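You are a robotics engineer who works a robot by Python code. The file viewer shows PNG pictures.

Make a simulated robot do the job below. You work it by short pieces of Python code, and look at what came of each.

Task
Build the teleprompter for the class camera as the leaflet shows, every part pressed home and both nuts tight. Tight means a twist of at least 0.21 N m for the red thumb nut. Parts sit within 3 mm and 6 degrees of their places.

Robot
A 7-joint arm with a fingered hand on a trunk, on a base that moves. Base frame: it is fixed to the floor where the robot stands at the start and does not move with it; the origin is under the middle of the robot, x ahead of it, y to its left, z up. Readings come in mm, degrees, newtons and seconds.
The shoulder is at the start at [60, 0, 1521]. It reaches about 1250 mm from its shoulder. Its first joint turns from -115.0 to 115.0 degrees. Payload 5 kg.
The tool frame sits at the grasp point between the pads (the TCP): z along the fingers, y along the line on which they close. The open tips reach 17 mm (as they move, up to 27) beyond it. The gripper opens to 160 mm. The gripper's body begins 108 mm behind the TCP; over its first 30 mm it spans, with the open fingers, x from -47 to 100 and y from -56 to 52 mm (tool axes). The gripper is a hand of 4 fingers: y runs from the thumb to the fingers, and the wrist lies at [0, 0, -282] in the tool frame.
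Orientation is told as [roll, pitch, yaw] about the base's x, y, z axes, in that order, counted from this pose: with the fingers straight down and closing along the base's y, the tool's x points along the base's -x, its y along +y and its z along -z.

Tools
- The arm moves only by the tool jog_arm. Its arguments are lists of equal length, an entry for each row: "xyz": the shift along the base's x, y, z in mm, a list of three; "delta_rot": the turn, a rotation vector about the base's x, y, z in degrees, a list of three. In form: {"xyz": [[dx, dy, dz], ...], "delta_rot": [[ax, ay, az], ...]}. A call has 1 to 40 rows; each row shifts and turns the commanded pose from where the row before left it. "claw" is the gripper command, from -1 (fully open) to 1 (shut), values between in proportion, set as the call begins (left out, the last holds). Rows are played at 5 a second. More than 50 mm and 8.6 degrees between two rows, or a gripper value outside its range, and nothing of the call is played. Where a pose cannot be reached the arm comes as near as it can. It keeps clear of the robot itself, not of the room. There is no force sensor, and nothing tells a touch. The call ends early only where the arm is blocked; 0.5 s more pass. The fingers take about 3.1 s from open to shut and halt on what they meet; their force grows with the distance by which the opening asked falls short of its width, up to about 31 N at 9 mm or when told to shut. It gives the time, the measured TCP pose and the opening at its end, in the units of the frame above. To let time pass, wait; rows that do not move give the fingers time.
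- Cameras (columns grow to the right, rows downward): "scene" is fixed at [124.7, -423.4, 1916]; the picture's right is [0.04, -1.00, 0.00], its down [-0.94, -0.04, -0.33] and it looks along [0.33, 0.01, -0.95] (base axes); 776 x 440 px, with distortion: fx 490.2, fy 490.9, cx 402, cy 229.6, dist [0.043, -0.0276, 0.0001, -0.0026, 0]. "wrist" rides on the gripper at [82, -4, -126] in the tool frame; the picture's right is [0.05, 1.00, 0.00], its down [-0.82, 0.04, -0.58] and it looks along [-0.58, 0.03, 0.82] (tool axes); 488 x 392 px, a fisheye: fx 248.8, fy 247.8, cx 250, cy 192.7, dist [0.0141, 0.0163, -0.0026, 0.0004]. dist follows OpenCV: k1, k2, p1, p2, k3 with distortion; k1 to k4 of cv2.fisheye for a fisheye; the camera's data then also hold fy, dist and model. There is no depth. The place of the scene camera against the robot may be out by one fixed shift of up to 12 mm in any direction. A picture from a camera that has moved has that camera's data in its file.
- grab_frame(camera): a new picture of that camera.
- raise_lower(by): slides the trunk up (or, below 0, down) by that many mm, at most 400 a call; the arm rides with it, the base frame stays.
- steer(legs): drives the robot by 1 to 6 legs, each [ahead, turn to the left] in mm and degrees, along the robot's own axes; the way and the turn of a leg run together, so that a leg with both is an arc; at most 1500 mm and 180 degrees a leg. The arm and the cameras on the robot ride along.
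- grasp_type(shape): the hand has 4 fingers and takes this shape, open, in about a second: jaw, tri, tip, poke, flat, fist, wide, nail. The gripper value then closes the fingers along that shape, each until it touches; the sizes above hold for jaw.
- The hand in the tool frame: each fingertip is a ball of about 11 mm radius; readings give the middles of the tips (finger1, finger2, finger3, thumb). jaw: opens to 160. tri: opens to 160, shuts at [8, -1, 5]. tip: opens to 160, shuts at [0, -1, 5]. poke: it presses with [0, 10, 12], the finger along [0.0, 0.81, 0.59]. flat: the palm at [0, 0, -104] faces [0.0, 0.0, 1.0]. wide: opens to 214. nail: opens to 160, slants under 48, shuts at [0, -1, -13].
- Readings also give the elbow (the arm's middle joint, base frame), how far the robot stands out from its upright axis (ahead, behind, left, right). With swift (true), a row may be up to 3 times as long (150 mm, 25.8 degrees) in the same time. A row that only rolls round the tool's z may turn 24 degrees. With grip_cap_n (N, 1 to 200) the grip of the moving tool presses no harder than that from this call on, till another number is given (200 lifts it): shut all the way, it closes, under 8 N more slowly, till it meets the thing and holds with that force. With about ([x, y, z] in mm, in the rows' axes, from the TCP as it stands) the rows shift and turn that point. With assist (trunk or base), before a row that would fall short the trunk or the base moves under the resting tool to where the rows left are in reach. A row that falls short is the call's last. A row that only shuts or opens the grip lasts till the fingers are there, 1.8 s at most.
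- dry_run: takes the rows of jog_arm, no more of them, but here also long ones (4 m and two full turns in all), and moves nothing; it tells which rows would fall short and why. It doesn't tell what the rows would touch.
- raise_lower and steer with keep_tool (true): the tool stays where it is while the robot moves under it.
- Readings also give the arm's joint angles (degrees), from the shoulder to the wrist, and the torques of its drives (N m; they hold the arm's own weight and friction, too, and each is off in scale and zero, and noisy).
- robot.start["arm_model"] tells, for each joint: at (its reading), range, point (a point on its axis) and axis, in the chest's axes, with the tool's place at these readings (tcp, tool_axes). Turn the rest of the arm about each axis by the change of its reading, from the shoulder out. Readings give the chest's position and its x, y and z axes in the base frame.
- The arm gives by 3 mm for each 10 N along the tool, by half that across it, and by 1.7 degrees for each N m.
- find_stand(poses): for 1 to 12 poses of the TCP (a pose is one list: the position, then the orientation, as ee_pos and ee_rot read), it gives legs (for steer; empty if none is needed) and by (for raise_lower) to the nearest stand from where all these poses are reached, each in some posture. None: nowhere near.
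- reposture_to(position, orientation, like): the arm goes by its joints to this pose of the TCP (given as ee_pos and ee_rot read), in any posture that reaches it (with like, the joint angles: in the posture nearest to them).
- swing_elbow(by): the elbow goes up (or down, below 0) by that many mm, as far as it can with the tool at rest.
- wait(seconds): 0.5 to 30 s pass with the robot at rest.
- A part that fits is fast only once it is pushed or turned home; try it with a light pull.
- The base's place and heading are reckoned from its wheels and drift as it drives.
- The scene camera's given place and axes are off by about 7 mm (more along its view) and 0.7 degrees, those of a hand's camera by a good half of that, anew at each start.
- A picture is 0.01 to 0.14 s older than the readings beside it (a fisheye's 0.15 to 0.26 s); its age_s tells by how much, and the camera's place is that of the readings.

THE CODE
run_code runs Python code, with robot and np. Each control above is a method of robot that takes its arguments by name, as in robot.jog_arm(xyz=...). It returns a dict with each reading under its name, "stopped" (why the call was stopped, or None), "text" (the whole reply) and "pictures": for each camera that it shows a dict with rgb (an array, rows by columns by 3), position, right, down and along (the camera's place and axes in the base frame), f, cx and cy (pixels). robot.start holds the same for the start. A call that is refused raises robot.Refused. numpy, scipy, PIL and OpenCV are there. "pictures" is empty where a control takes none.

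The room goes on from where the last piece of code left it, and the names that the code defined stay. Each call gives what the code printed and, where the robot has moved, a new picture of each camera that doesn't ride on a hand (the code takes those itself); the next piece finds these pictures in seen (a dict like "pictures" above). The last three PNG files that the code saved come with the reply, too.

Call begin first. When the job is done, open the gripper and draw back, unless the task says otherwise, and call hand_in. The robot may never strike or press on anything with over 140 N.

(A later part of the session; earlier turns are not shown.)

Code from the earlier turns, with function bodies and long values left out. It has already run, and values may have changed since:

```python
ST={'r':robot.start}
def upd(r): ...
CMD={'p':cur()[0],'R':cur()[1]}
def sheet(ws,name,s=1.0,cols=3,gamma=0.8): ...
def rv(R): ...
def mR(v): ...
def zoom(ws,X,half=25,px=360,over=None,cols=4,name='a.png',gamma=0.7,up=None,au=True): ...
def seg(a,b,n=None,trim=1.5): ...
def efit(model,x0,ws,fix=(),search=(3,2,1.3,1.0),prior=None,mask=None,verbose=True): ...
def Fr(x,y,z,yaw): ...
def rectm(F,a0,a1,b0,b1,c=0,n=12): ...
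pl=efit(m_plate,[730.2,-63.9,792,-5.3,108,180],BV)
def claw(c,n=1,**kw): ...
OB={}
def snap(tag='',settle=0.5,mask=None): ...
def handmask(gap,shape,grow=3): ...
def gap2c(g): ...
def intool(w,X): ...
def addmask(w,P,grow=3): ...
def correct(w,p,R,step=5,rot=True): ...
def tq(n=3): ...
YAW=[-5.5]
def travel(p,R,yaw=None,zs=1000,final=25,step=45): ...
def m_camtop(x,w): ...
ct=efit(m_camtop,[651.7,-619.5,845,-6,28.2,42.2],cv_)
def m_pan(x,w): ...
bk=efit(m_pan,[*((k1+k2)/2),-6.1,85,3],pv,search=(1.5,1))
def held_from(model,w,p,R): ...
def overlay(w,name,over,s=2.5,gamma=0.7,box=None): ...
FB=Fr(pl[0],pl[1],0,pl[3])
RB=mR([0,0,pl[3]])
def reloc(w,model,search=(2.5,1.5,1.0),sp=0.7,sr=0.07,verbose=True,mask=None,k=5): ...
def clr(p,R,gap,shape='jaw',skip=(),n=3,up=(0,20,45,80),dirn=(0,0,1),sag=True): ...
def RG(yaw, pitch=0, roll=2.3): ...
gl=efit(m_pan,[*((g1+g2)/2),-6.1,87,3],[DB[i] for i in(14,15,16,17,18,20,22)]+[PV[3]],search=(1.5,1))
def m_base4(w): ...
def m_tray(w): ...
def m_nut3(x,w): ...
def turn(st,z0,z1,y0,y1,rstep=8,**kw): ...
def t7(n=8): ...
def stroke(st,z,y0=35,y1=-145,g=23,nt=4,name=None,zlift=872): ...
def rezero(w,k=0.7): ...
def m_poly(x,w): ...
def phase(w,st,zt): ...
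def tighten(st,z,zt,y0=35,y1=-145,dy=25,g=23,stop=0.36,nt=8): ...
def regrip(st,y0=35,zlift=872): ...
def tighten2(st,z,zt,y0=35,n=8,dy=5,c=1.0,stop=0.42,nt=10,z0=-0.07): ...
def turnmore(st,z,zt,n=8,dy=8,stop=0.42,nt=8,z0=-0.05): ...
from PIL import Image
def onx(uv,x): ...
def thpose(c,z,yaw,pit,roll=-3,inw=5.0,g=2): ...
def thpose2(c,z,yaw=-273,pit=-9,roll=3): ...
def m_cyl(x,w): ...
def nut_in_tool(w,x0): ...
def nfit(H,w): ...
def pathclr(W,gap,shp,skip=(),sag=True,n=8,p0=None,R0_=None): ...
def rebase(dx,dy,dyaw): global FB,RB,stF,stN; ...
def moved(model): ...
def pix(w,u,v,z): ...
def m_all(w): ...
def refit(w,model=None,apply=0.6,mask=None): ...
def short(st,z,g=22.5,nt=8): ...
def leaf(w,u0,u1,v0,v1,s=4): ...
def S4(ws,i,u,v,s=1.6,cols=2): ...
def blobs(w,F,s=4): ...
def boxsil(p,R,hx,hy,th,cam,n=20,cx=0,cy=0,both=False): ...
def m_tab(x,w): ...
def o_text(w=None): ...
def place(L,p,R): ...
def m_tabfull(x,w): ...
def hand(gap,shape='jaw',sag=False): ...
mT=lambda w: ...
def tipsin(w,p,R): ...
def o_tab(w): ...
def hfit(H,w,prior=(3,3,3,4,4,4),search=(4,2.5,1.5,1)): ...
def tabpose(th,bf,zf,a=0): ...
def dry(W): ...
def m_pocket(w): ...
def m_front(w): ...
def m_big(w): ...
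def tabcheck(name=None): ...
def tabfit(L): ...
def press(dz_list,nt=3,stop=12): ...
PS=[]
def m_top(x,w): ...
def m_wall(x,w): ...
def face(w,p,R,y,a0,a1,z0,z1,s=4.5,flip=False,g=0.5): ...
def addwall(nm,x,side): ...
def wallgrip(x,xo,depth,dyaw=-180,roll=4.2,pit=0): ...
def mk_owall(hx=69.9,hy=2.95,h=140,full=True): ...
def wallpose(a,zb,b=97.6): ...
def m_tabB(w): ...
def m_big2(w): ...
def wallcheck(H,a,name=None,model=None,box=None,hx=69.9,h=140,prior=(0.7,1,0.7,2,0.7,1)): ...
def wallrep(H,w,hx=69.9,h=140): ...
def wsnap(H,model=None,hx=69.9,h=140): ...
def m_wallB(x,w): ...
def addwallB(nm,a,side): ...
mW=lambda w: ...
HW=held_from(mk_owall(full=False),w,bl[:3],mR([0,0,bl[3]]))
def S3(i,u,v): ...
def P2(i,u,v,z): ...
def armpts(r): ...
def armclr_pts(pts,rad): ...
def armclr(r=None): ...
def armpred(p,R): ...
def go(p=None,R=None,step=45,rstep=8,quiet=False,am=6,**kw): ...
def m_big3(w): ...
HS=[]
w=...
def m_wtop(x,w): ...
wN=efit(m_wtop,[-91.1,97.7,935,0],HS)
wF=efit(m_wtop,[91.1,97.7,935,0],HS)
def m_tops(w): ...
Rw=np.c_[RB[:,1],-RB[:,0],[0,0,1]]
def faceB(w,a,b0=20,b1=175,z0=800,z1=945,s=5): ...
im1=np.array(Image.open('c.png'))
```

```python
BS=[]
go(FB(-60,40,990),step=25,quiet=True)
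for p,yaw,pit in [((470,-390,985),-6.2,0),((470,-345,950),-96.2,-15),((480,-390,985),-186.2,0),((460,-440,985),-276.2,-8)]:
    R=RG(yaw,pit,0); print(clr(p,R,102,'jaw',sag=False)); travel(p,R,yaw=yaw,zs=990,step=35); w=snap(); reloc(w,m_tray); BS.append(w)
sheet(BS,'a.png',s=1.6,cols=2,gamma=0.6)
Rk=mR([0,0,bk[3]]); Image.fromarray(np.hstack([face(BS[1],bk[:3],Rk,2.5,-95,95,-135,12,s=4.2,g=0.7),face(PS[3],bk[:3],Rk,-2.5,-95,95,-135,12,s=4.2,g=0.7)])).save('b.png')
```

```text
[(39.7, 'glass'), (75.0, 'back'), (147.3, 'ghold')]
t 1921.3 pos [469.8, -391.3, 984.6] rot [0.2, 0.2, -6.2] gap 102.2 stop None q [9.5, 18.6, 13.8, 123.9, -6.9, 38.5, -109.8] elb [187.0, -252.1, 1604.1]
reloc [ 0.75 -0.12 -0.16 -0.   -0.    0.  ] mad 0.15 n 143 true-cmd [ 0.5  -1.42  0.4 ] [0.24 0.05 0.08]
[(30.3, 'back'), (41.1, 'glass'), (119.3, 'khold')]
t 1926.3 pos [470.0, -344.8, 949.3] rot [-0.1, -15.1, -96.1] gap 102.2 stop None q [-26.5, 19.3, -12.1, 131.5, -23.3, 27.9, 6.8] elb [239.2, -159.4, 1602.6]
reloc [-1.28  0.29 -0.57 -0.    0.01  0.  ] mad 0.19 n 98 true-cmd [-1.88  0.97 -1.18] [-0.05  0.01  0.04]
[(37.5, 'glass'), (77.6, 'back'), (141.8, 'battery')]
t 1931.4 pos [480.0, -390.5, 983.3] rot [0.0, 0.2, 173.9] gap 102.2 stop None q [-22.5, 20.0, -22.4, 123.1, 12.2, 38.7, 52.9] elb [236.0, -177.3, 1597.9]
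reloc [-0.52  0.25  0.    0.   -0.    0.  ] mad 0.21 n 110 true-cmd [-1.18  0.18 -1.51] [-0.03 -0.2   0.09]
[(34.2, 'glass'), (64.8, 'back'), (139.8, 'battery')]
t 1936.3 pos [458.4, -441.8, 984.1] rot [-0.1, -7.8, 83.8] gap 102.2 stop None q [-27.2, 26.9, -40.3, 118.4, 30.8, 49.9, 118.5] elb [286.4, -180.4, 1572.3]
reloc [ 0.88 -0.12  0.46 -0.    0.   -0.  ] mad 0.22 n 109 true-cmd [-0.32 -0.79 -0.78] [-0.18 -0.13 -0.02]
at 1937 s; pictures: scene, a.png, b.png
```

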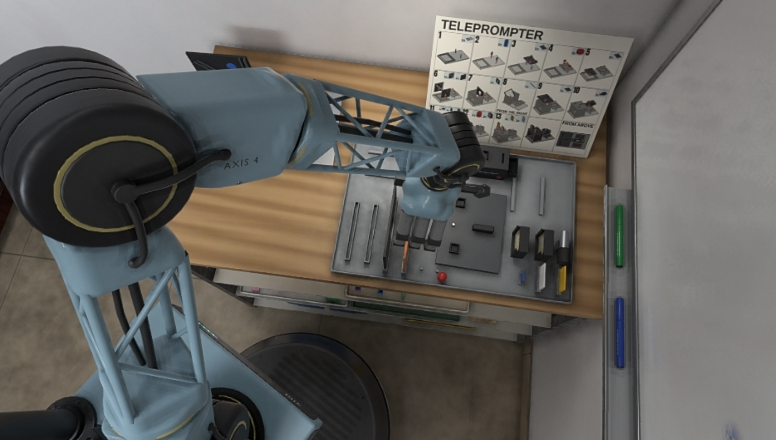

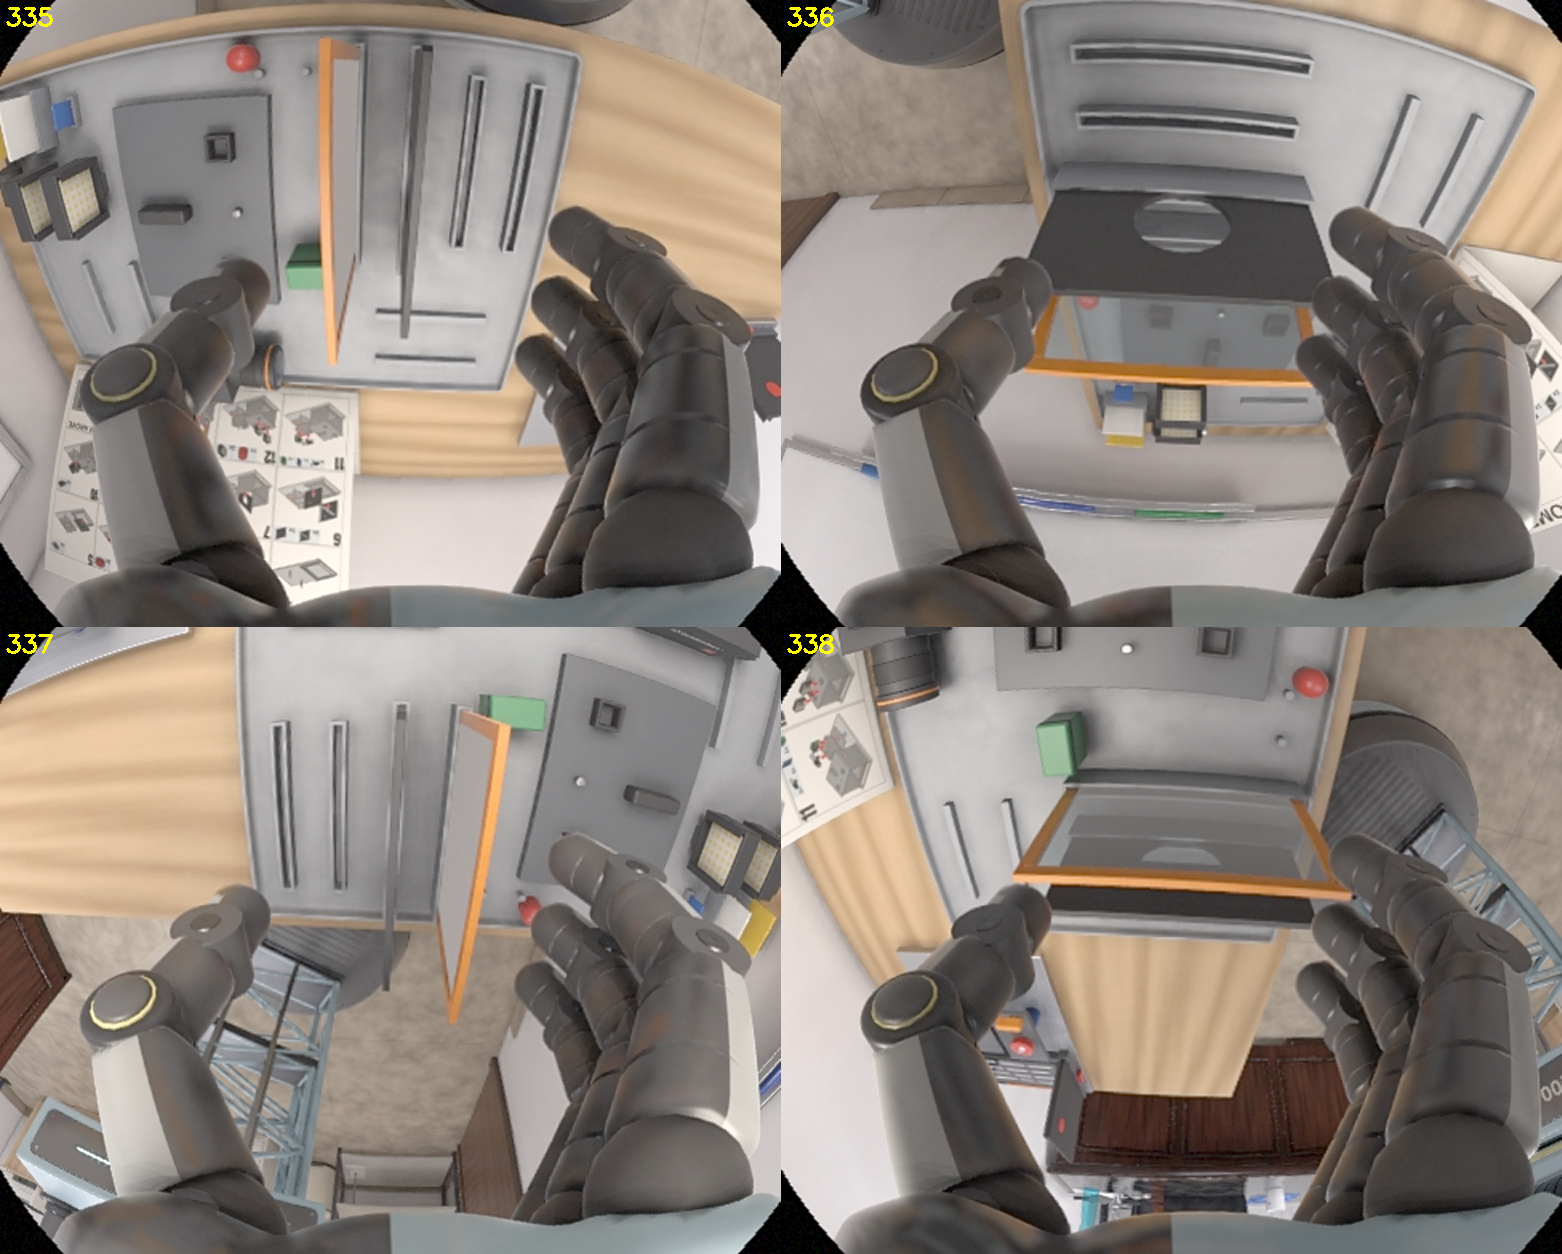

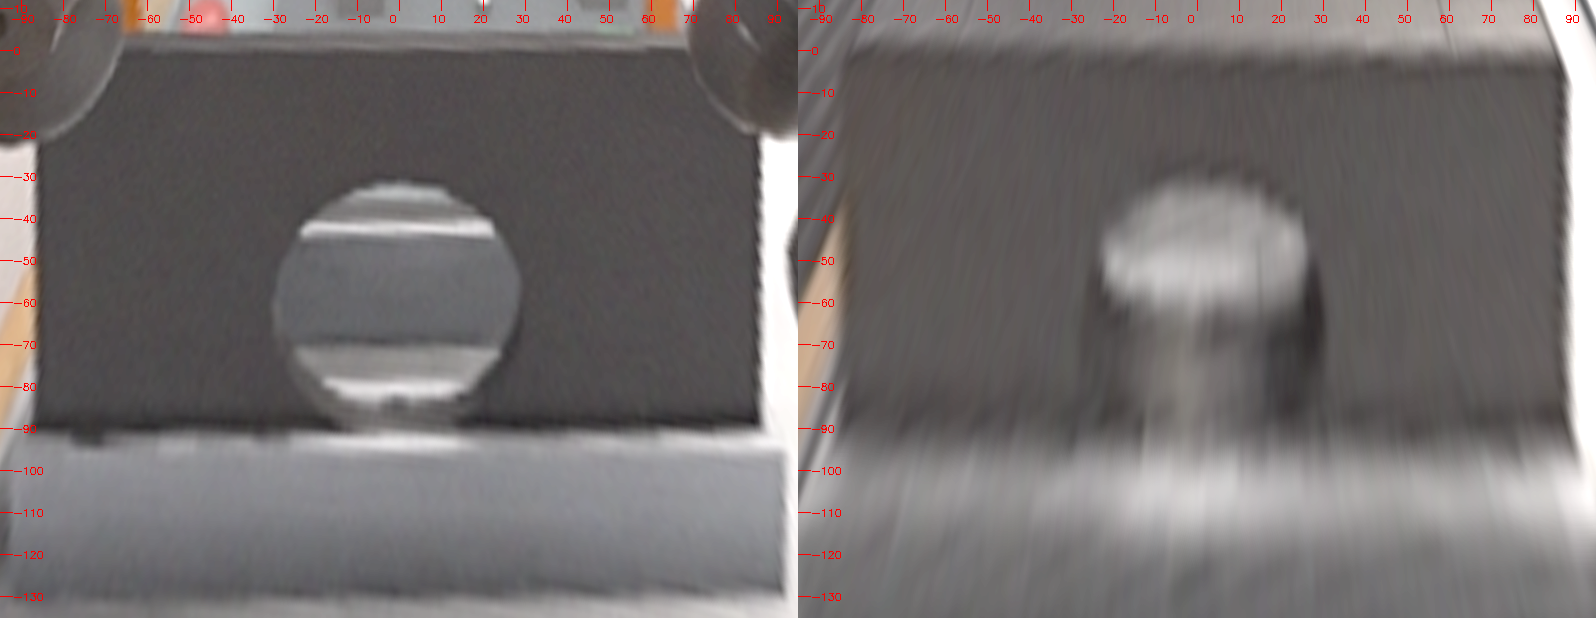

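```python
bk2=efit(m_pan,bk,BS+PS[1:],search=(2,1.3,1)); gl2=efit(m_pan,gl,BS+PS[1:],search=(2,1.3,1))
for depth in(8,11):
  for lift in(0,10,20,30):
    print(depth,lift,[(roll,clr(wallgrip(bk2,10,depth,roll=roll)[0]+[0,0,lift],wallgrip(bk2,10,depth,roll=roll)[1],13 if lift==0 else 4,'jaw',n=1,sag=False,skip=('back',))[0][0]) for roll in(5,10,15,20,25,28)])
```

```text
[ 465.02 -383.73  911.02   -6.39   83.73    2.37] mad 0.13 n 353 sd [0.03 0.03 0.06 0.04 0.03 0.03]
[ 460.67 -426.57  934.94   -6.35   87.3     2.42] mad 0.12 n 396 sd [0.03 0.03 0.05 0.03 0.03 0.03]
8 0 [(5, -8.1), (10, -4.6), (15, -0.6), (20, 2.7), (25, 5.5), (28, 7.4)]
8 10 [(5, 0.2), (10, 2.5), (15, 5.3), (20, 8.3), (25, 11.4), (28, 13.1)]
8 20 [(5, 4.1), (10, 7.2), (15, 9.6), (20, 12.1), (25, 14.3), (28, 15.4)]
8 30 [(5, 10.2), (10, 12.4), (15, 14.2), (20, 16.0), (25, 17.2), (28, 18.0)]
11 0 [(5, -8.1), (10, -5.2), (15, -1.7), (20, 2.3), (25, 5.5), (28, 7.3)]
11 10 [(5, -1.9), (10, 2.1), (15, 4.7), (20, 7.4), (25, 10.4), (28, 12.2)]
11 20 [(5, 2.3), (10, 5.4), (15, 8.5), (20, 10.9), (25, 13.4), (28, 14.9)]
11 30 [(5, 8.3), (10, 10.8), (15, 12.9), (20, 14.7), (25, 16.4), (28, 17.1)]
at 1937 s; pictures: none, as the robot has not moved
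```

```python
bk=bk2; gl=gl2
pg,Rg=wallgrip(bk,10,12,roll=23); print(clr(pg,Rg,14,'jaw',n=3,sag=False,skip=('back',)))
claw(gap2c(14),2)
travel(pg+[0,8,60],Rg,yaw=bk[3]-180,zs=990,final=12)
mW=lambda w:m_pan(gl,w)+m_pan(bk,w)+m_camtop(ct,w)
w=snap(); reloc(w,mW,sp=1.2); correct(w,pg+[0,0,28],Rg,step=6); w=snap(); reloc(w,mW,sp=1.2)
print(tipsin(w,bk[:3],mR([0,0,bk[3]])))
overlay(w,'a.png',[l[0] for l in mW(w)],gamma=0.55,s=2)
```

```text
[(3.9, 'glass'), (63.5, 'khold'), (73.6, 'ghold')]
t 1944.1 pos [474.6, -377.6, 962.5] rot [23.0, 0.0, 173.4] gap 14.2 stop None q [-50.6, 23.8, -39.3, 130.6, -17.3, 25.9, 91.3] elb [267.2, -78.5, 1585.5]
reloc [-0.27  0.7   0.37  0.    0.01  0.01] mad 0.12 n 71 true-cmd [-1.5  -0.3  -0.87] [ 0.01  0.03 -0.13]
reloc [-1.    0.67 -0.   -0.    0.    0.  ] mad 0.10 n 90 true-cmd [-2.19 -0.61 -1.36] [0.03 0.13 0.21]
[[ 39.05 -16.86  20.24]
 [  9.35 -16.68  21.66]
 [-20.74 -17.74  21.43]
 [  8.52  17.84   9.07]]
at 1947 s; pictures: scene, a.png
```

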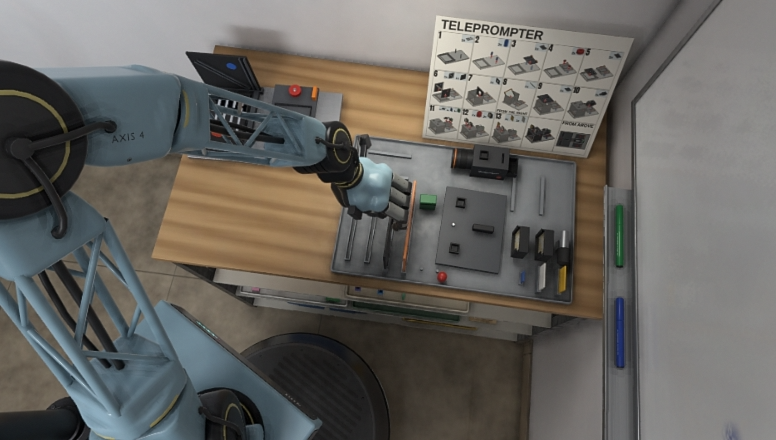

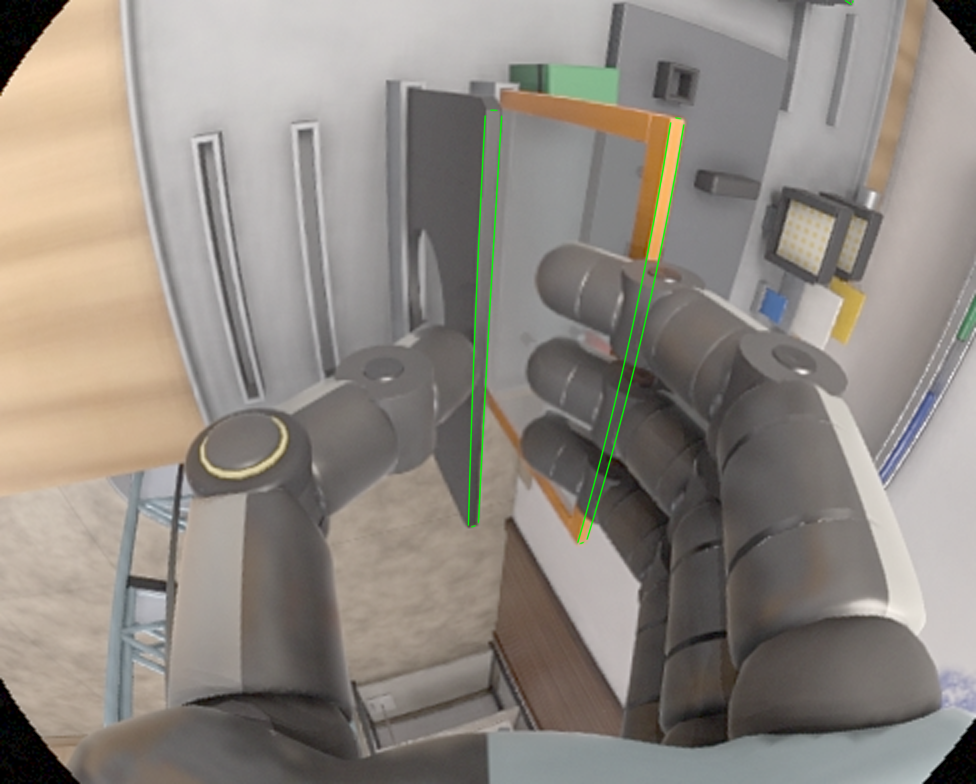

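```python
pg,Rg=wallgrip(bk,10,13.5,roll=23)
correct(w,pg+[0,0.5,10],Rg,step=4); w=snap(); reloc(w,mW,sp=1.2); print(tipsin(w,bk[:3],Rk))
correct(w,pg+[0,0.3,0],Rg,step=3); w=snap(); reloc(w,mW,sp=1.2); print(tipsin(w,bk[:3],Rk)); wa=w
claw(gap2c(1),2); upd(robot.wait(seconds=0.6)); wb=snap(); print(wb['gap'],tipsin(wb,bk[:3],Rk))
off=w['cmd_p']-w['tp']; dR=w['cmd_R']@w['tR'].T
for lift,roll in((5,19),(10,14),(16,9),(22,6)):
    p,R=wallgrip(bk,10,13.5,roll=roll); go(p+off+[0,-0.3,lift],dR@R,step=2,rstep=1.7,quiet=True)
claw(1,2); wc=snap(); print(wc['gap'],tipsin(wc,bk[:3]+[0,0,22],Rk))
sheet([wa,wb,wc],'a.png',s=1.25,cols=3,gamma=0.6)
```

```text
reloc [ 0.43  0.36 -0.89 -0.    0.    0.  ] mad 0.02 n 85 true-cmd [-0.93  0.01 -1.29] [ 0.03 -0.19  0.1 ]
[[ 40.65 -15.58   1.51]
 [ 10.94 -15.06   2.72]
 [-19.16 -15.79   2.27]
 [ 10.58  19.47  -9.86]]
reloc [ 0.32  0.6  -0.39  0.   -0.    0.  ] mad 0.10 n 80 true-cmd [-1.93  0.05 -1.95] [-0.05  0.07 -0.02]
[[ 38.48 -16.61  -9.46]
 [  8.79 -16.09  -7.97]
 [-21.32 -16.82  -8.11]
 [  8.3   18.41 -20.62]]
2.8 [[ 39.04 -11.57 -10.16]
 [  8.35 -10.01  -9.34]
 [-21.56 -11.33 -10.67]
 [  8.65  12.11 -16.05]]
1.2 [[ 38.39 -10.57 -11.89]
 [  8.69 -10.2  -11.03]
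 [-21.11 -11.47 -12.3 ]
 [  8.36  11.34 -11.74]]
at 1958 s; pictures: scene, a.png
```

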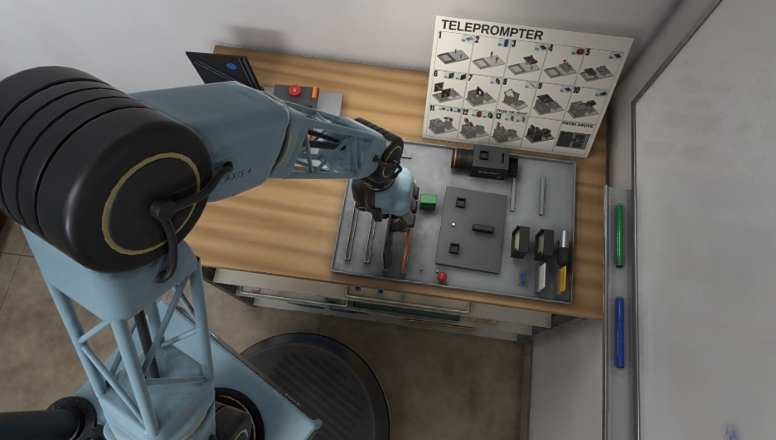

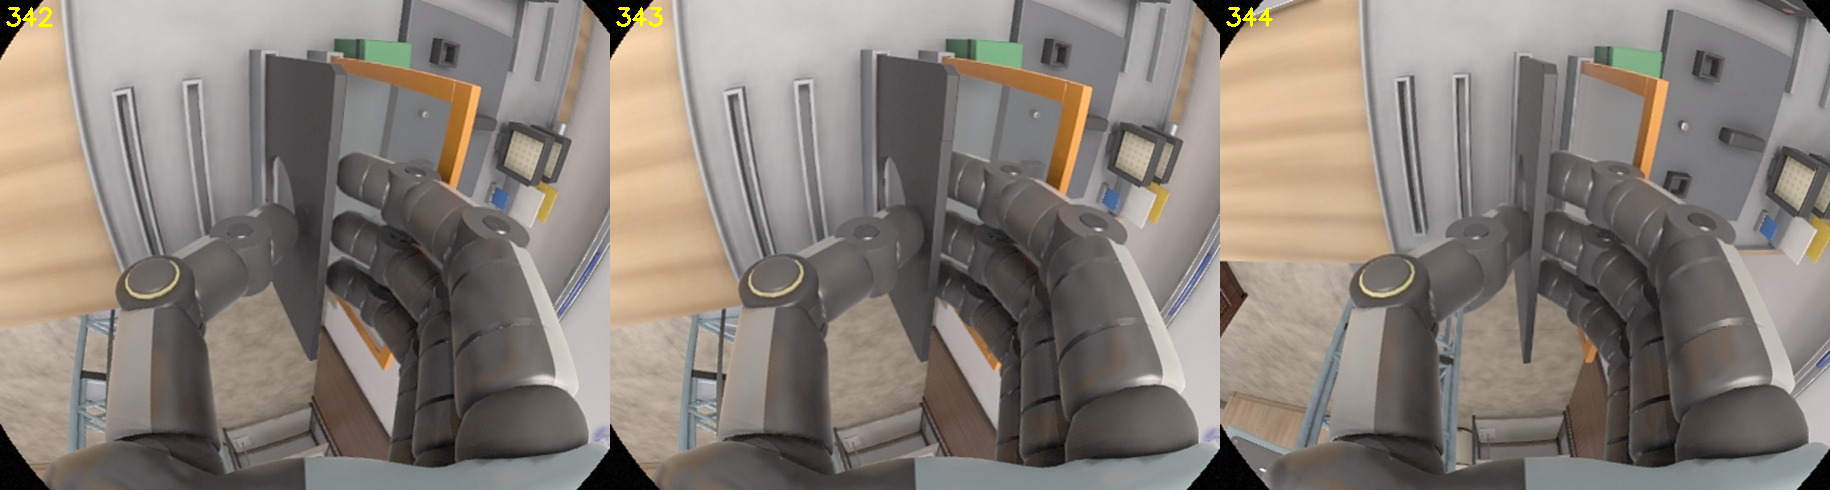

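```python
def mk_opanel(hx,hy,h,ch):
    def o(w):
        F=lambda a,b,z:np.array([a,b,z],float); c=w['position']; s=np.sign(c[1])*hy; t=hx-ch
        L=[seg(F(-t,-hy,0),F(t-1,-hy,0),30),seg(F(-t,hy,0),F(t-1,hy,0),30),seg(F(-t,-hy+1,0),F(-t,hy-1,0),4),seg(F(t,-hy+1,0),F(t,hy-1,0),4)]
        L+=[seg(F(hx,s if c[0]<hx+4 else -s,-ch-3),F(hx,s if c[0]<hx+4 else -s,-h+ch+3),10),seg(F(-hx,s,-ch-2),F(-hx,s,-h+ch+2),20),seg(F(t-2,s,-h),F(-t+2,s,-h),36)]
        return L
    return o
HK=held_from(mk_opanel(87,2.4,126,3.3),wc,bk[:3]+[0,0,22],Rk); HK.R0=HK.R.copy()
go(CMD['p']+[0,0,20],step=4,quiet=True); go(CMD['p']+[0,10,20],step=8,quiet=True); go(CMD['p']+[20,200,10],step=20,quiet=True)
for k in('back',): OB.pop(k,None)
wf=snap(); wf['mask']=handmask(wf['gap'],'jaw',0); hfit(HK,wf,prior=(1,1.5,1,3,1,1),search=(6,4,2,1.2))
p,R=HK.world(wf); print('world rot',rv(R@Rk.T))
overlay(wf,'a.png',HK.over(wf),gamma=0.55,s=3.2,box=(130,20,400,310))
```

```text
t 1963.6 gap 1.6 H.p [-9.01  1.95 -9.82] H.rot [ 1.15  0.49 -0.03] tips in part [ 38.53 -10.26 -14.37   9.14  -9.   -13.77 -20.67 -10.24 -14.77   8.83  12.53 -14.92]
world rot [ 1.39 -0.42  0.11]
at 1964 s; pictures: scene, a.png
```

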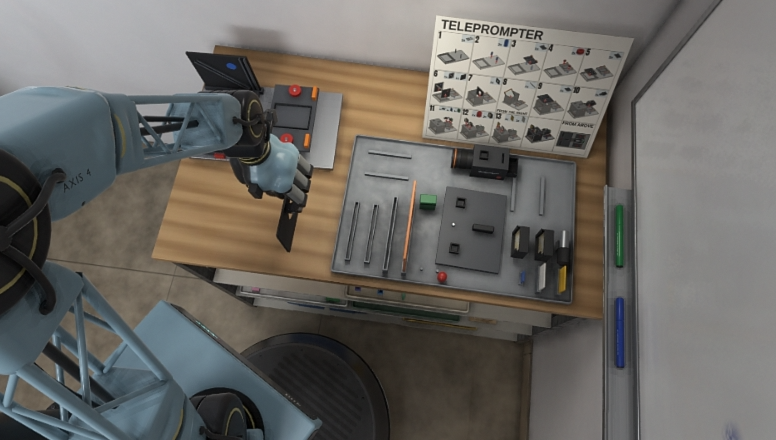

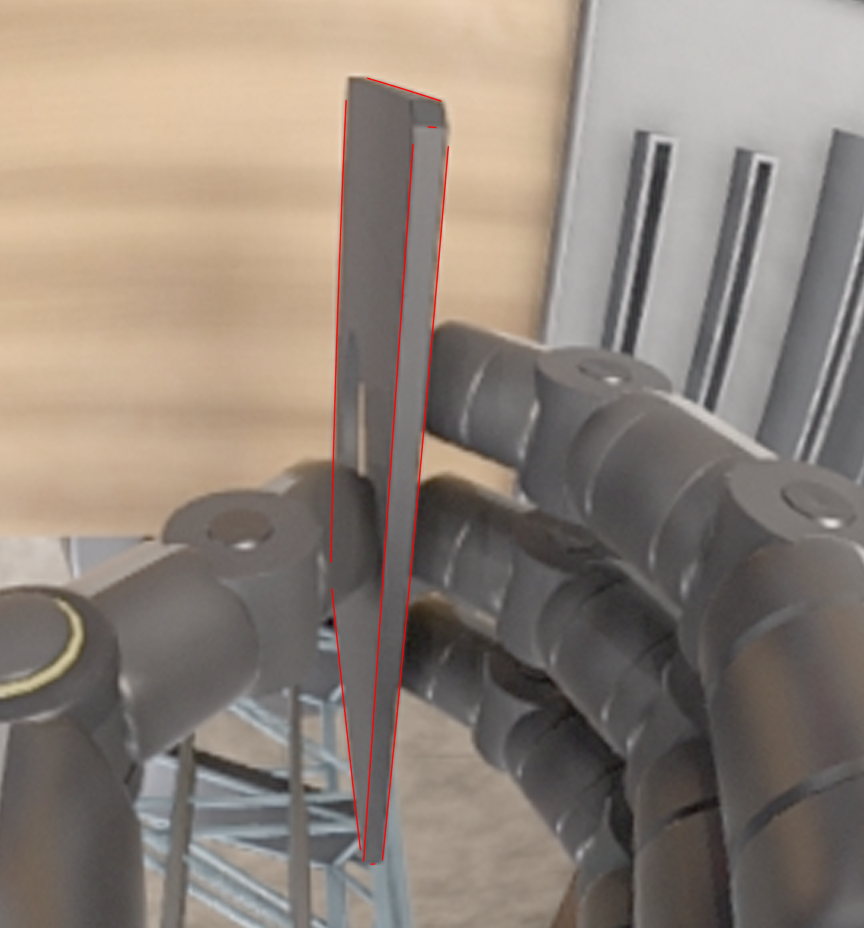

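```python
HK.model=mk_opanel(86.5,2.4,126,2.8); hfit(HK,wf,prior=(1,1.5,1,3,1,1),search=(2,1.2))
def backpose(zb,b=36.8,a=0): return FB(a,b,zb+126),RB
W=[(np.array([520,-160,1066.]),CMD['R']),HK.toolpose(*backpose(944,b=-60,a=-100)),HK.toolpose(*backpose(942,b=5)),HK.toolpose(*backpose(941))]
print([armpred(*x) for x in W],dry(W+[HK.toolpose(*backpose(805))]))
for p,R in W[:2]: go(p,R,step=20,rstep=4,quiet=True)
for p,R in W[2:]: go(p,R,step=10,rstep=4); print(armclr())
YAW[0]=pl[3]-180
def m_big4(w): return m_base4(w)+m_tabB(w)+m_front(w)+m_tops(w)+m_tops(w)
def psnap(H,model,hx,h):
    w=snap(); p,R=H.world(w); addmask(w,[p+R@[x,y,z] for x in(-hx,hx) for y in(-3,3) for z in(0,-h)],2); reloc(w,model); wallrep(H,w,hx,h); return w
w=psnap(HK,m_big4,86.5,126)
overlay(w,'a.png',HK.over(w)+[l[0] for l in m_big4(w)],gamma=0.55)
```

```text
t 1963.6 gap 1.6 H.p [ -8.93   1.92 -10.32] H.rot [ 1.13  0.79 -0.03] tips in part [ 38.37 -10.38 -15.06   8.98  -9.09 -14.31 -20.84 -10.32 -15.16   8.68  12.43 -15.45]
[(173.8, 'shelf'), (53.4, 'shelf'), (-1.7, 'shelf'), (0.1, 'shelf')] every row is in reach
fingertips at the last pose, as now bent (base frame): [[792.0, -38.0, 915.0], [762.0, -36.0, 915.0], [732.0, -34.0, 915.0], [763.0, -14.0, 914.0]]
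Traceback (most recent call last):
  File "code211", line 6, in <module>
    for p,R in W[2:]: go(p,R,step=10,rstep=4); print(armclr())
                      ~~^^^^^^^^^^^^^^^^^^^^^
  File "code199", line 22, in go
    if c[0]<am and c[0]<armpred(p0,R0_)[0]: raise RuntimeError('arm too close %s'%(c,))
                                            ^^^^^^^^^^^^^^^^^^^^^^^^^^^^^^^^^^^^^^^^^^^
RuntimeError: arm too close (-1.7, 'shelf')
at 1967 s; pictures: scene
```

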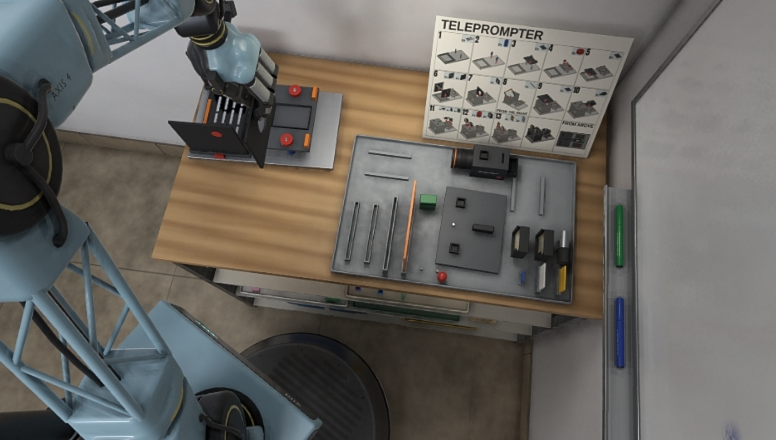

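```python
Rq=mR([0,0,pl[3]]); spot=np.array([500,-130,0.])
go(*HK.toolpose(spot+[0,0,944+126],Rq),step=20,quiet=True); go(*HK.toolpose(spot+[0,0,790+126],Rq),step=15,quiet=True)
w=snap(); rezero(w); go(*HK.toolpose(spot+[0,0,787+126],Rq),step=2,quiet=True)
t0=tq(3)
for i in range(6):
    go(CMD['p']+[0,0,-1.5],step=1.5,quiet=True); t=tq(2); lag=ST['r']['ee_pos'][2]-CMD['p'][2]; print(ST['r']['ee_pos'],'%.1f'%lag,(t-t0)[:4])
    if lag>2.2: break
w=snap(); w['mask']=handmask(w['gap'],'jaw',0); hfit(HK,w,prior=(0.5,1,0.5,2,1,1),search=(2,1.2)); pw,Rw_=HK.world(w); print(pw,rv(Rw_@Rq.T))
overlay(w,'a.png',HK.over(w),gamma=0.55,s=2)
```

```text
[508.4, -131.0, 900.4] -0.5 [ 0.9   0.35 -0.38 -1.42]
[507.2, -130.5, 899.0] -0.4 [-1.17  0.31 -0.75 -0.69]
[509.0, -131.6, 898.9] 1.0 [ 0.26 -0.91 -0.57 -0.59]
[508.6, -131.8, 898.1] 1.7 [ 0.24 -0.12 -0.11 -0.6 ]
[508.2, -133.6, 897.5] 2.6 [ 0.94  1.87 -0.42  0.  ]
t 1982.4 gap 1.8 H.p [ -8.93   2.17 -10.5 ] H.rot [ 1.3   1.01 -0.52] tips in part [ 38.65 -10.13 -14.4    8.86  -8.99 -14.52 -20.85  -9.49 -13.93   8.75  12.53 -15.72]
[ 498.96 -133.08  907.56] [ 0.51 -0.27  0.73]
at 1982 s; pictures: scene, a.png
```

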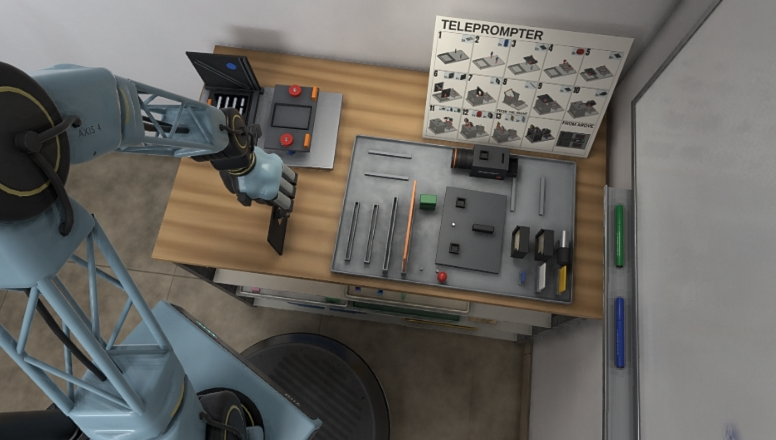

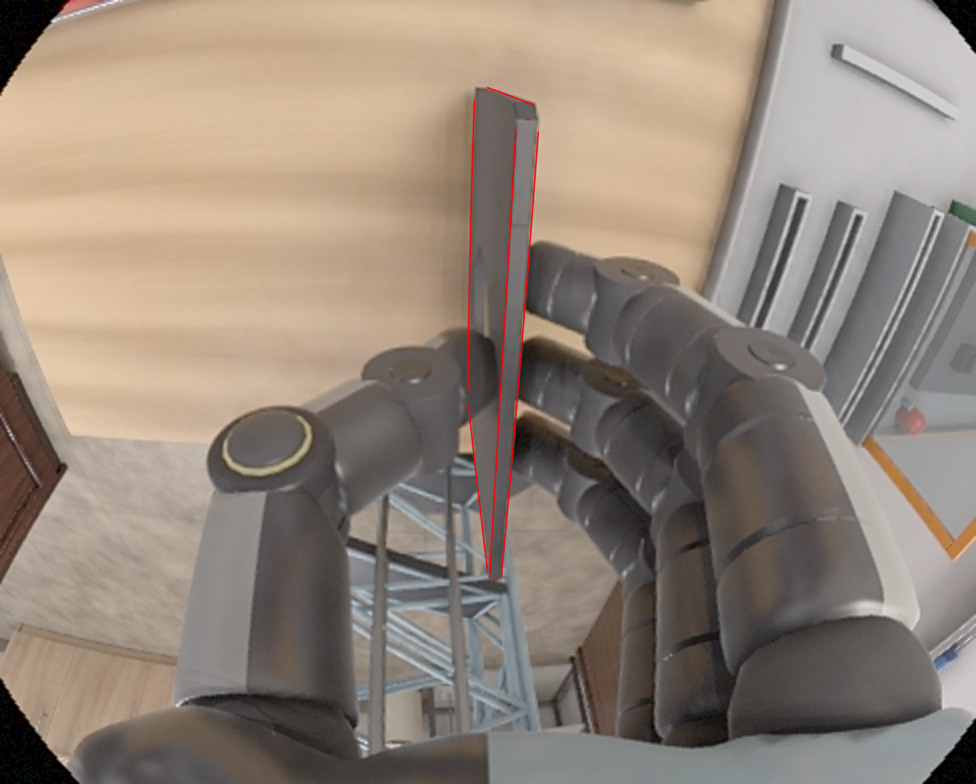

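```python
go(CMD['p']+[0,0,2],step=1,quiet=True); claw(gap2c(9),2); upd(robot.wait(seconds=0.4))
go(CMD['p']+Rq@[-8,0,-9.5],mR(Rq@[0,-4.5,0])@CMD['R'],step=2.5,rstep=1.5,quiet=True)
claw(1,2); upd(robot.wait(seconds=0.5)); w=snap(); HK.p=intool(w,pw+[0,0,0.5]); HK.R=w['tR'].T@Rq; HK.R0=HK.R.copy()
go(CMD['p']+[0,0,60],step=8,quiet=True)
wf=snap(); wf['mask']=handmask(wf['gap'],'jaw',0); hfit(HK,wf,prior=(1.5,2,1,3,0.5,1),search=(6,4,2,1.2))
p,R=HK.world(wf); print('world rot',rv(R@Rq.T),armpred(*HK.toolpose(*backpose(941))))
overlay(wf,'a.png',HK.over(wf),gamma=0.55,s=3,box=(130,0,400,310))
```

```text
Traceback (most recent call last):
  File "code213", line 1, in <module>
    go(CMD['p']+[0,0,2],step=1,quiet=True); claw(gap2c(9),2); upd(robot.wait(seconds=0.4))
                                                                  ~~~~~~~~~~^^^^^^^^^^^^^
Refused: 0.4 is not a number from 0.5 to 30
at 1985 s; pictures: scene
```

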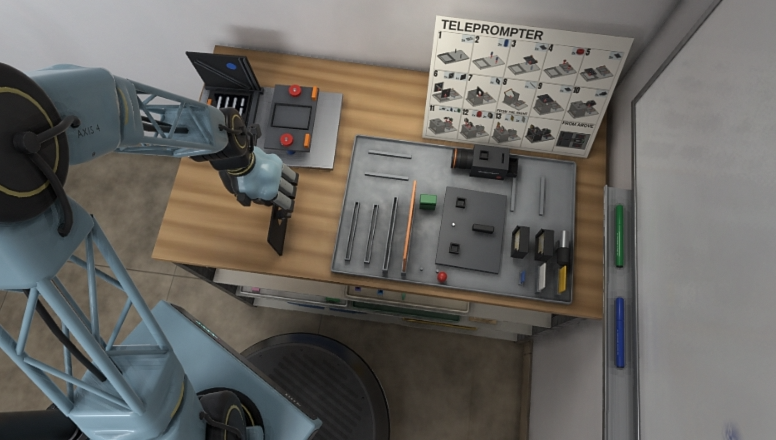

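```python
print(ST['r']['finger_gap'])
go(CMD['p']+Rq@[-8,0,-9.5],mR(Rq@[0,-4.5,0])@CMD['R'],step=2.5,rstep=1.5,quiet=True)
claw(1,2); upd(robot.wait(seconds=0.5)); w=snap(); HK.p=intool(w,pw+[0,0,0.5]); HK.R=w['tR'].T@Rq; HK.R0=HK.R.copy()
go(CMD['p']+[0,0,60],step=8,quiet=True)
wf=snap(); wf['mask']=handmask(wf['gap'],'jaw',0); hfit(HK,wf,prior=(1.5,2,1,3,0.5,1),search=(6,4,2,1.2))
p,R=HK.world(wf); print('world rot',rv(R@Rq.T),armpred(*HK.toolpose(*backpose(941))))
overlay(wf,'a.png',HK.over(wf),gamma=0.55,s=3,box=(130,0,400,310))
```

```text
8.6
t 1991.6 gap 1.2 H.p [  3.6   3.7 -19.5] H.rot [ 0.23 -1.65  0.15] tips in part [ 29.19  -9.1  -22.54  -1.57  -9.66 -24.35 -30.91 -10.17 -27.35  -1.39  13.23 -24.23]
world rot [ 0.35  1.54 -0.3 ] (28.8, 'shelf')
at 1992 s; pictures: scene, a.png
```

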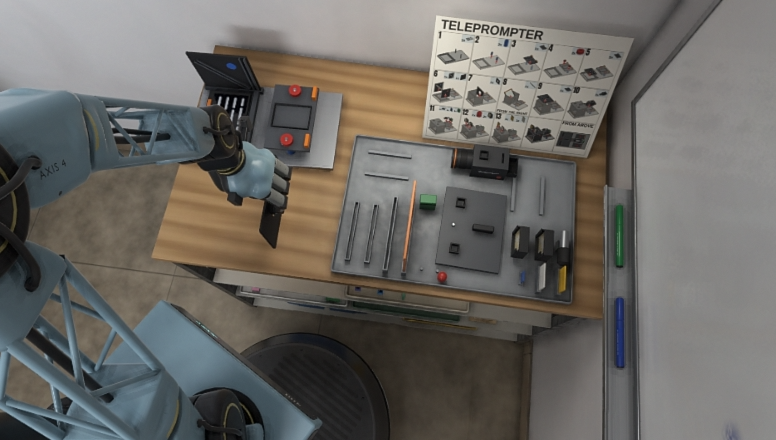

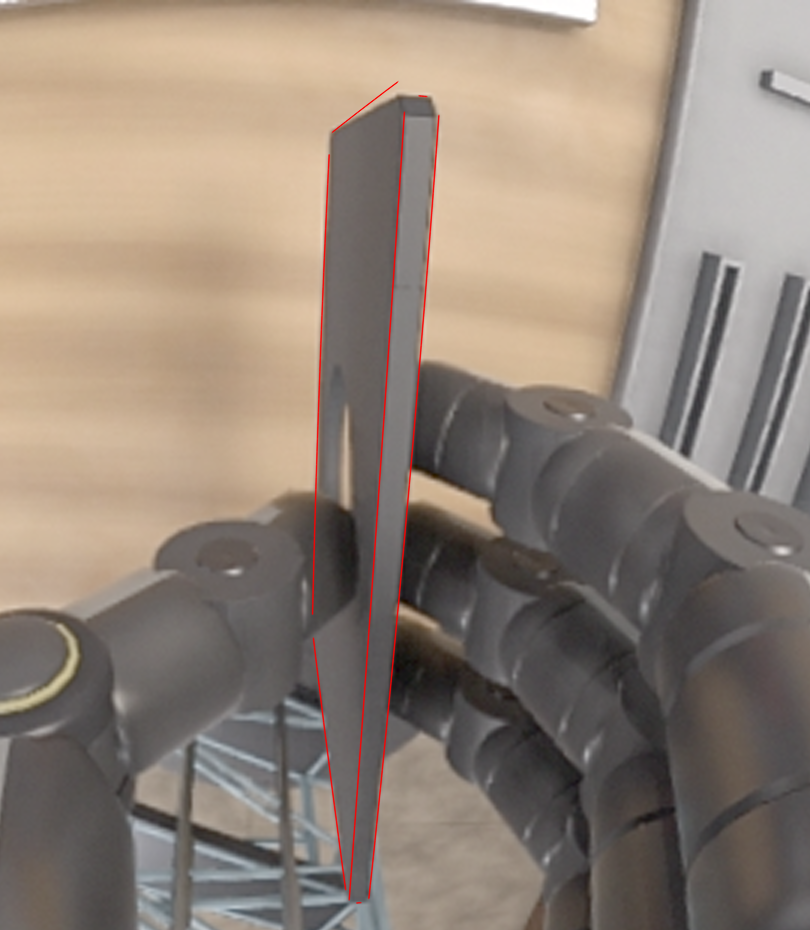

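```python
def mk_opanel(hx,hy,h,ch):
    def o(w):
        F=lambda a,b,z:np.array([a,b,z],float); c=w['position']; s=np.sign(c[1])*hy; t=hx-ch
        L=[seg(F(-t,-hy,0),F(t-1,-hy,0),30),seg(F(-t,hy,0),F(t-1,hy,0),30),seg(F(-t,-hy+1,0),F(-t,hy-1,0),4),seg(F(t,-hy+1,0),F(t,hy-1,0),6)]
        L+=[seg(F(hx,s if c[0]<hx+4 else -s,-ch-8),F(hx,s if c[0]<hx+4 else -s,-h+ch+3),14),seg(F(-hx,s,-ch-2),F(-hx,s,-h+ch+2),20),seg(F(t-2,s,-h),F(-t+2,s,-h),36)]
        return L
    return o
HK.model=mk_opanel(86.5,2.4,126,2.8); HK.p=intool(w,pw+[0,0,0.5]); HK.R=HK.R0.copy(); print(HK.p)
HK.p[1]=3.6; hfit(HK,wf,prior=(1,2,1,3,0.5,1),search=(3,2,1.2)); p,R=HK.world(wf); print('world rot',rv(R@Rq.T),armpred(*HK.toolpose(*backpose(941))))
overlay(wf,'a.png',HK.over(wf),gamma=0.55,s=3,box=(130,0,400,310))
```

```text
[  1.55   4.88 -20.94]
t 1991.6 gap 1.2 H.p [  0.43   3.67 -20.18] H.rot [0.21 0.13 0.16] tips in part [ 31.66  -9.29 -23.91   0.86  -9.74 -24.77 -28.57 -10.14 -26.87   1.12  13.15 -24.66]
world rot [ 0.23 -0.23 -0.1 ] (22.9, 'shelf')
at 1992 s; pictures: a.png
```

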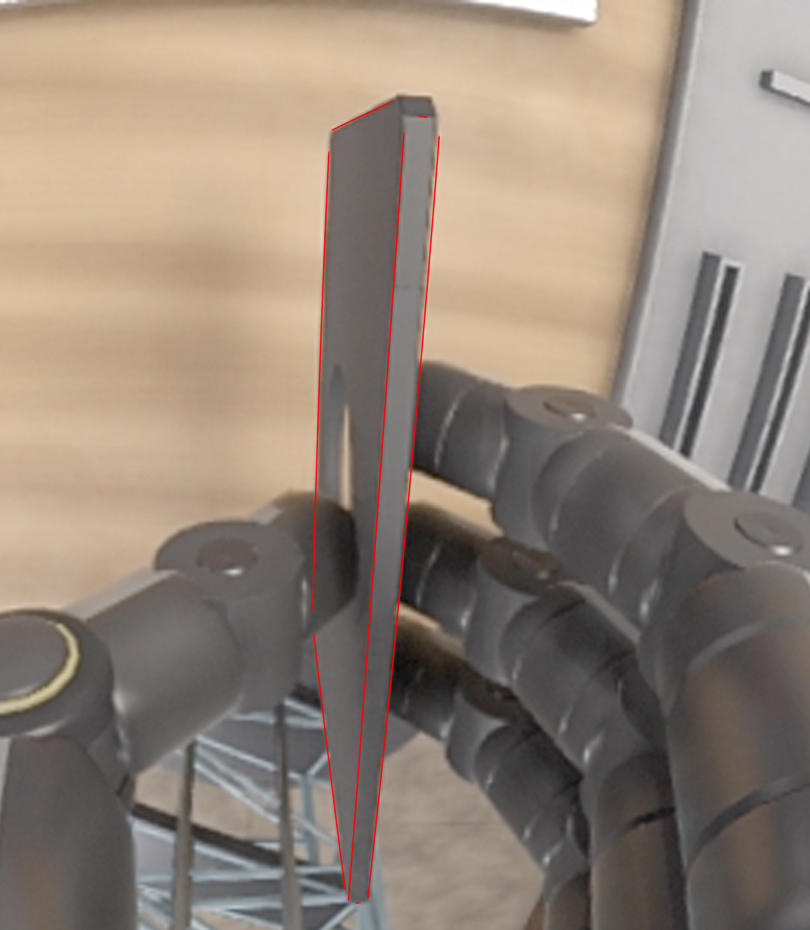

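```python
W=[(np.array([520,-150,1056.]),CMD['R']),HK.toolpose(*backpose(945,b=-60,a=-100)),HK.toolpose(*backpose(943,b=5)),HK.toolpose(*backpose(942))]
print([armpred(*x) for x in W],dry(W+[HK.toolpose(*backpose(805))]))
for p,R in W[:2]: go(p,R,step=20,rstep=4,quiet=True)
for p,R in W[2:]: go(p,R,step=8,rstep=4); print(armclr())
YAW[0]=pl[3]-180
def m_big4(w): return m_base4(w)+m_tabB(w)+m_front(w)+m_tops(w)+m_tops(w)
def psnap(H,model,hx,h):
    w=snap(); p,R=H.world(w); addmask(w,[p+R@[x,y,z] for x in(-hx,hx) for y in(-3,3) for z in(0,-h)],2); reloc(w,model); wallrep(H,w,hx,h); return w
w=psnap(HK,m_big4,86.5,126)
overlay(w,'a.png',HK.over(w)+[l[0] for l in m_big4(w)],gamma=0.55)
```

```text
[(197.5, 'shelf'), (82.3, 'shelf'), (20.4, 'shelf'), (22.1, 'shelf')] every row is in reach
fingertips at the last pose, as now bent (base frame): [[785.0, -38.0, 907.0], [755.0, -36.0, 906.0], [725.0, -35.0, 904.0], [756.0, -14.0, 906.0]]
t 1999.3 pos [753.7, -57.7, 1049.9] rot [6.8, 3.6, 176.8] gap 1.1 stop None q [-49.1, 31.8, -9.2, 91.7, -3.0, 54.4, 101.5] elb [329.4, -50.3, 1545.5]
(20.4, 'shelf')
t 2000.4 pos [757.2, -25.1, 1048.3] rot [6.8, 3.8, 176.9] gap 1.1 stop None q [-51.5, 32.6, -9.0, 90.4, -3.1, 55.2, 104.1] elb [330.4, -36.0, 1540.9]
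(21.7, 'shelf')
reloc [-0.75  0.69 -0.42  0.01  0.01  0.  ] mad 0.21 n 347 true-cmd [ 0.01 -0.98  0.3 ] [ 0.23 -0.23 -0.1 ]
bottom ends [ 86.96  36.13 942.62] [-86.03  36.42 941.97] top [  -0.01   35.74 1068.29]
at 2001 s; pictures: scene, a.png
```

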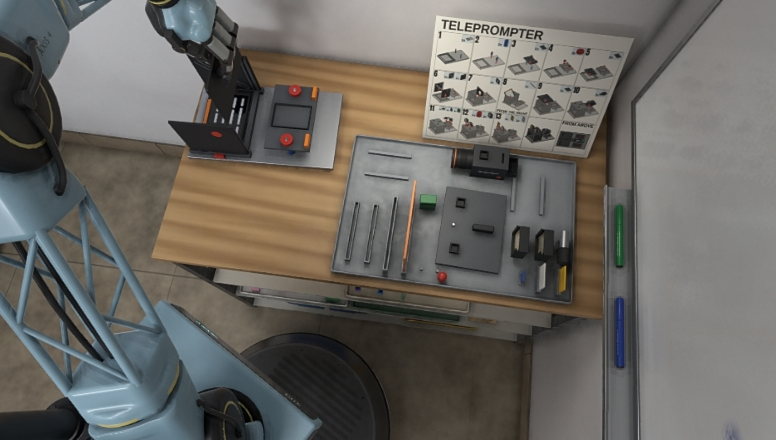

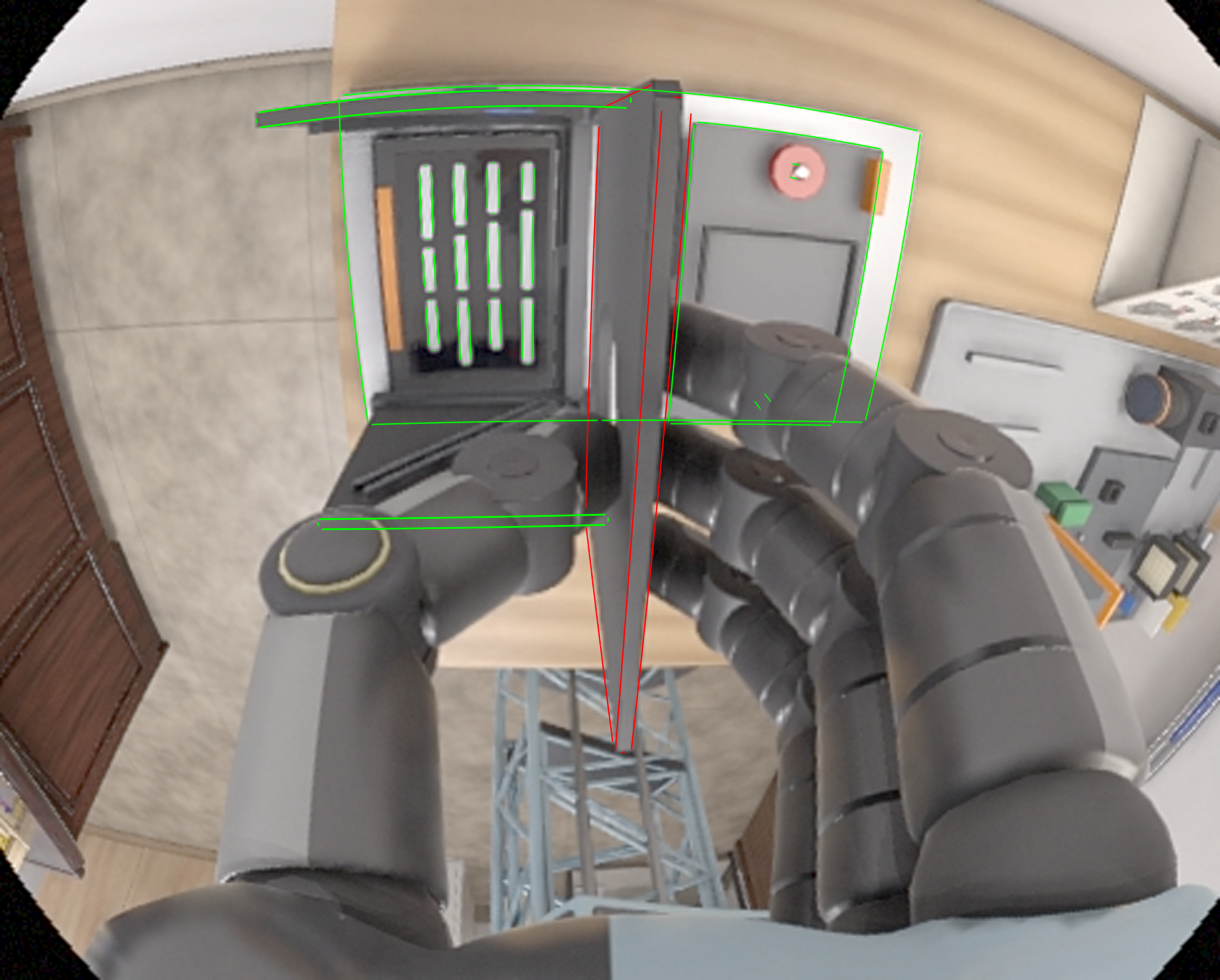

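```python
def psnap2(H,model,hx,h,w=None,prior=(0.1,2,0.1,2,0.1,2),search=(4,2.5,1.5,1)):
    w=w or snap(); w['mask']=handmask(w['gap'],w['shape'],0); H.fit(w,prior=prior,search=search); w['mask']=handmask(w['gap'],w['shape'],3)
    p,R=H.world(w); addmask(w,[p+R@[x,y,z] for x in(-hx,hx) for y in(-3,3) for z in(0,-h)],2); reloc(w,model); wallrep(H,w,hx,h); return w
w=psnap2(HK,m_big4,86.5,126,w)
rails=[[FB(s*88,b,935.5),FB(s*83.3,b,935.5)] for s in(1,-1) for b in(31.5,42.3)]
overlay(w,'a.png',HK.over(w)+[l[0] for l in m_tops(w)]+rails,gamma=0.55,s=3,box=(130,0,400,310))
zoom([w],FB(86,37,936),22,600,over=HK.over(w)+rails,gamma=0.6,name='b.png')
```

```text
[-0.31 -0.27 -1.07 -0.3   1.22 -0.51] mad 0.16 n 105 sd [0.06 0.06 0.28 0.05 0.18 0.04]
reloc [-0.76  0.69 -0.41  0.01  0.01  0.  ] mad 0.21 n 349 true-cmd [-0.   -0.98  0.3 ] [ 0.23 -0.23 -0.1 ]
bottom ends [ 89.08  36.77 945.39] [-83.87  35.14 941.27] top [  -0.4    36.13 1069.3 ]
at 2001 s; pictures: a.png, b.png
```

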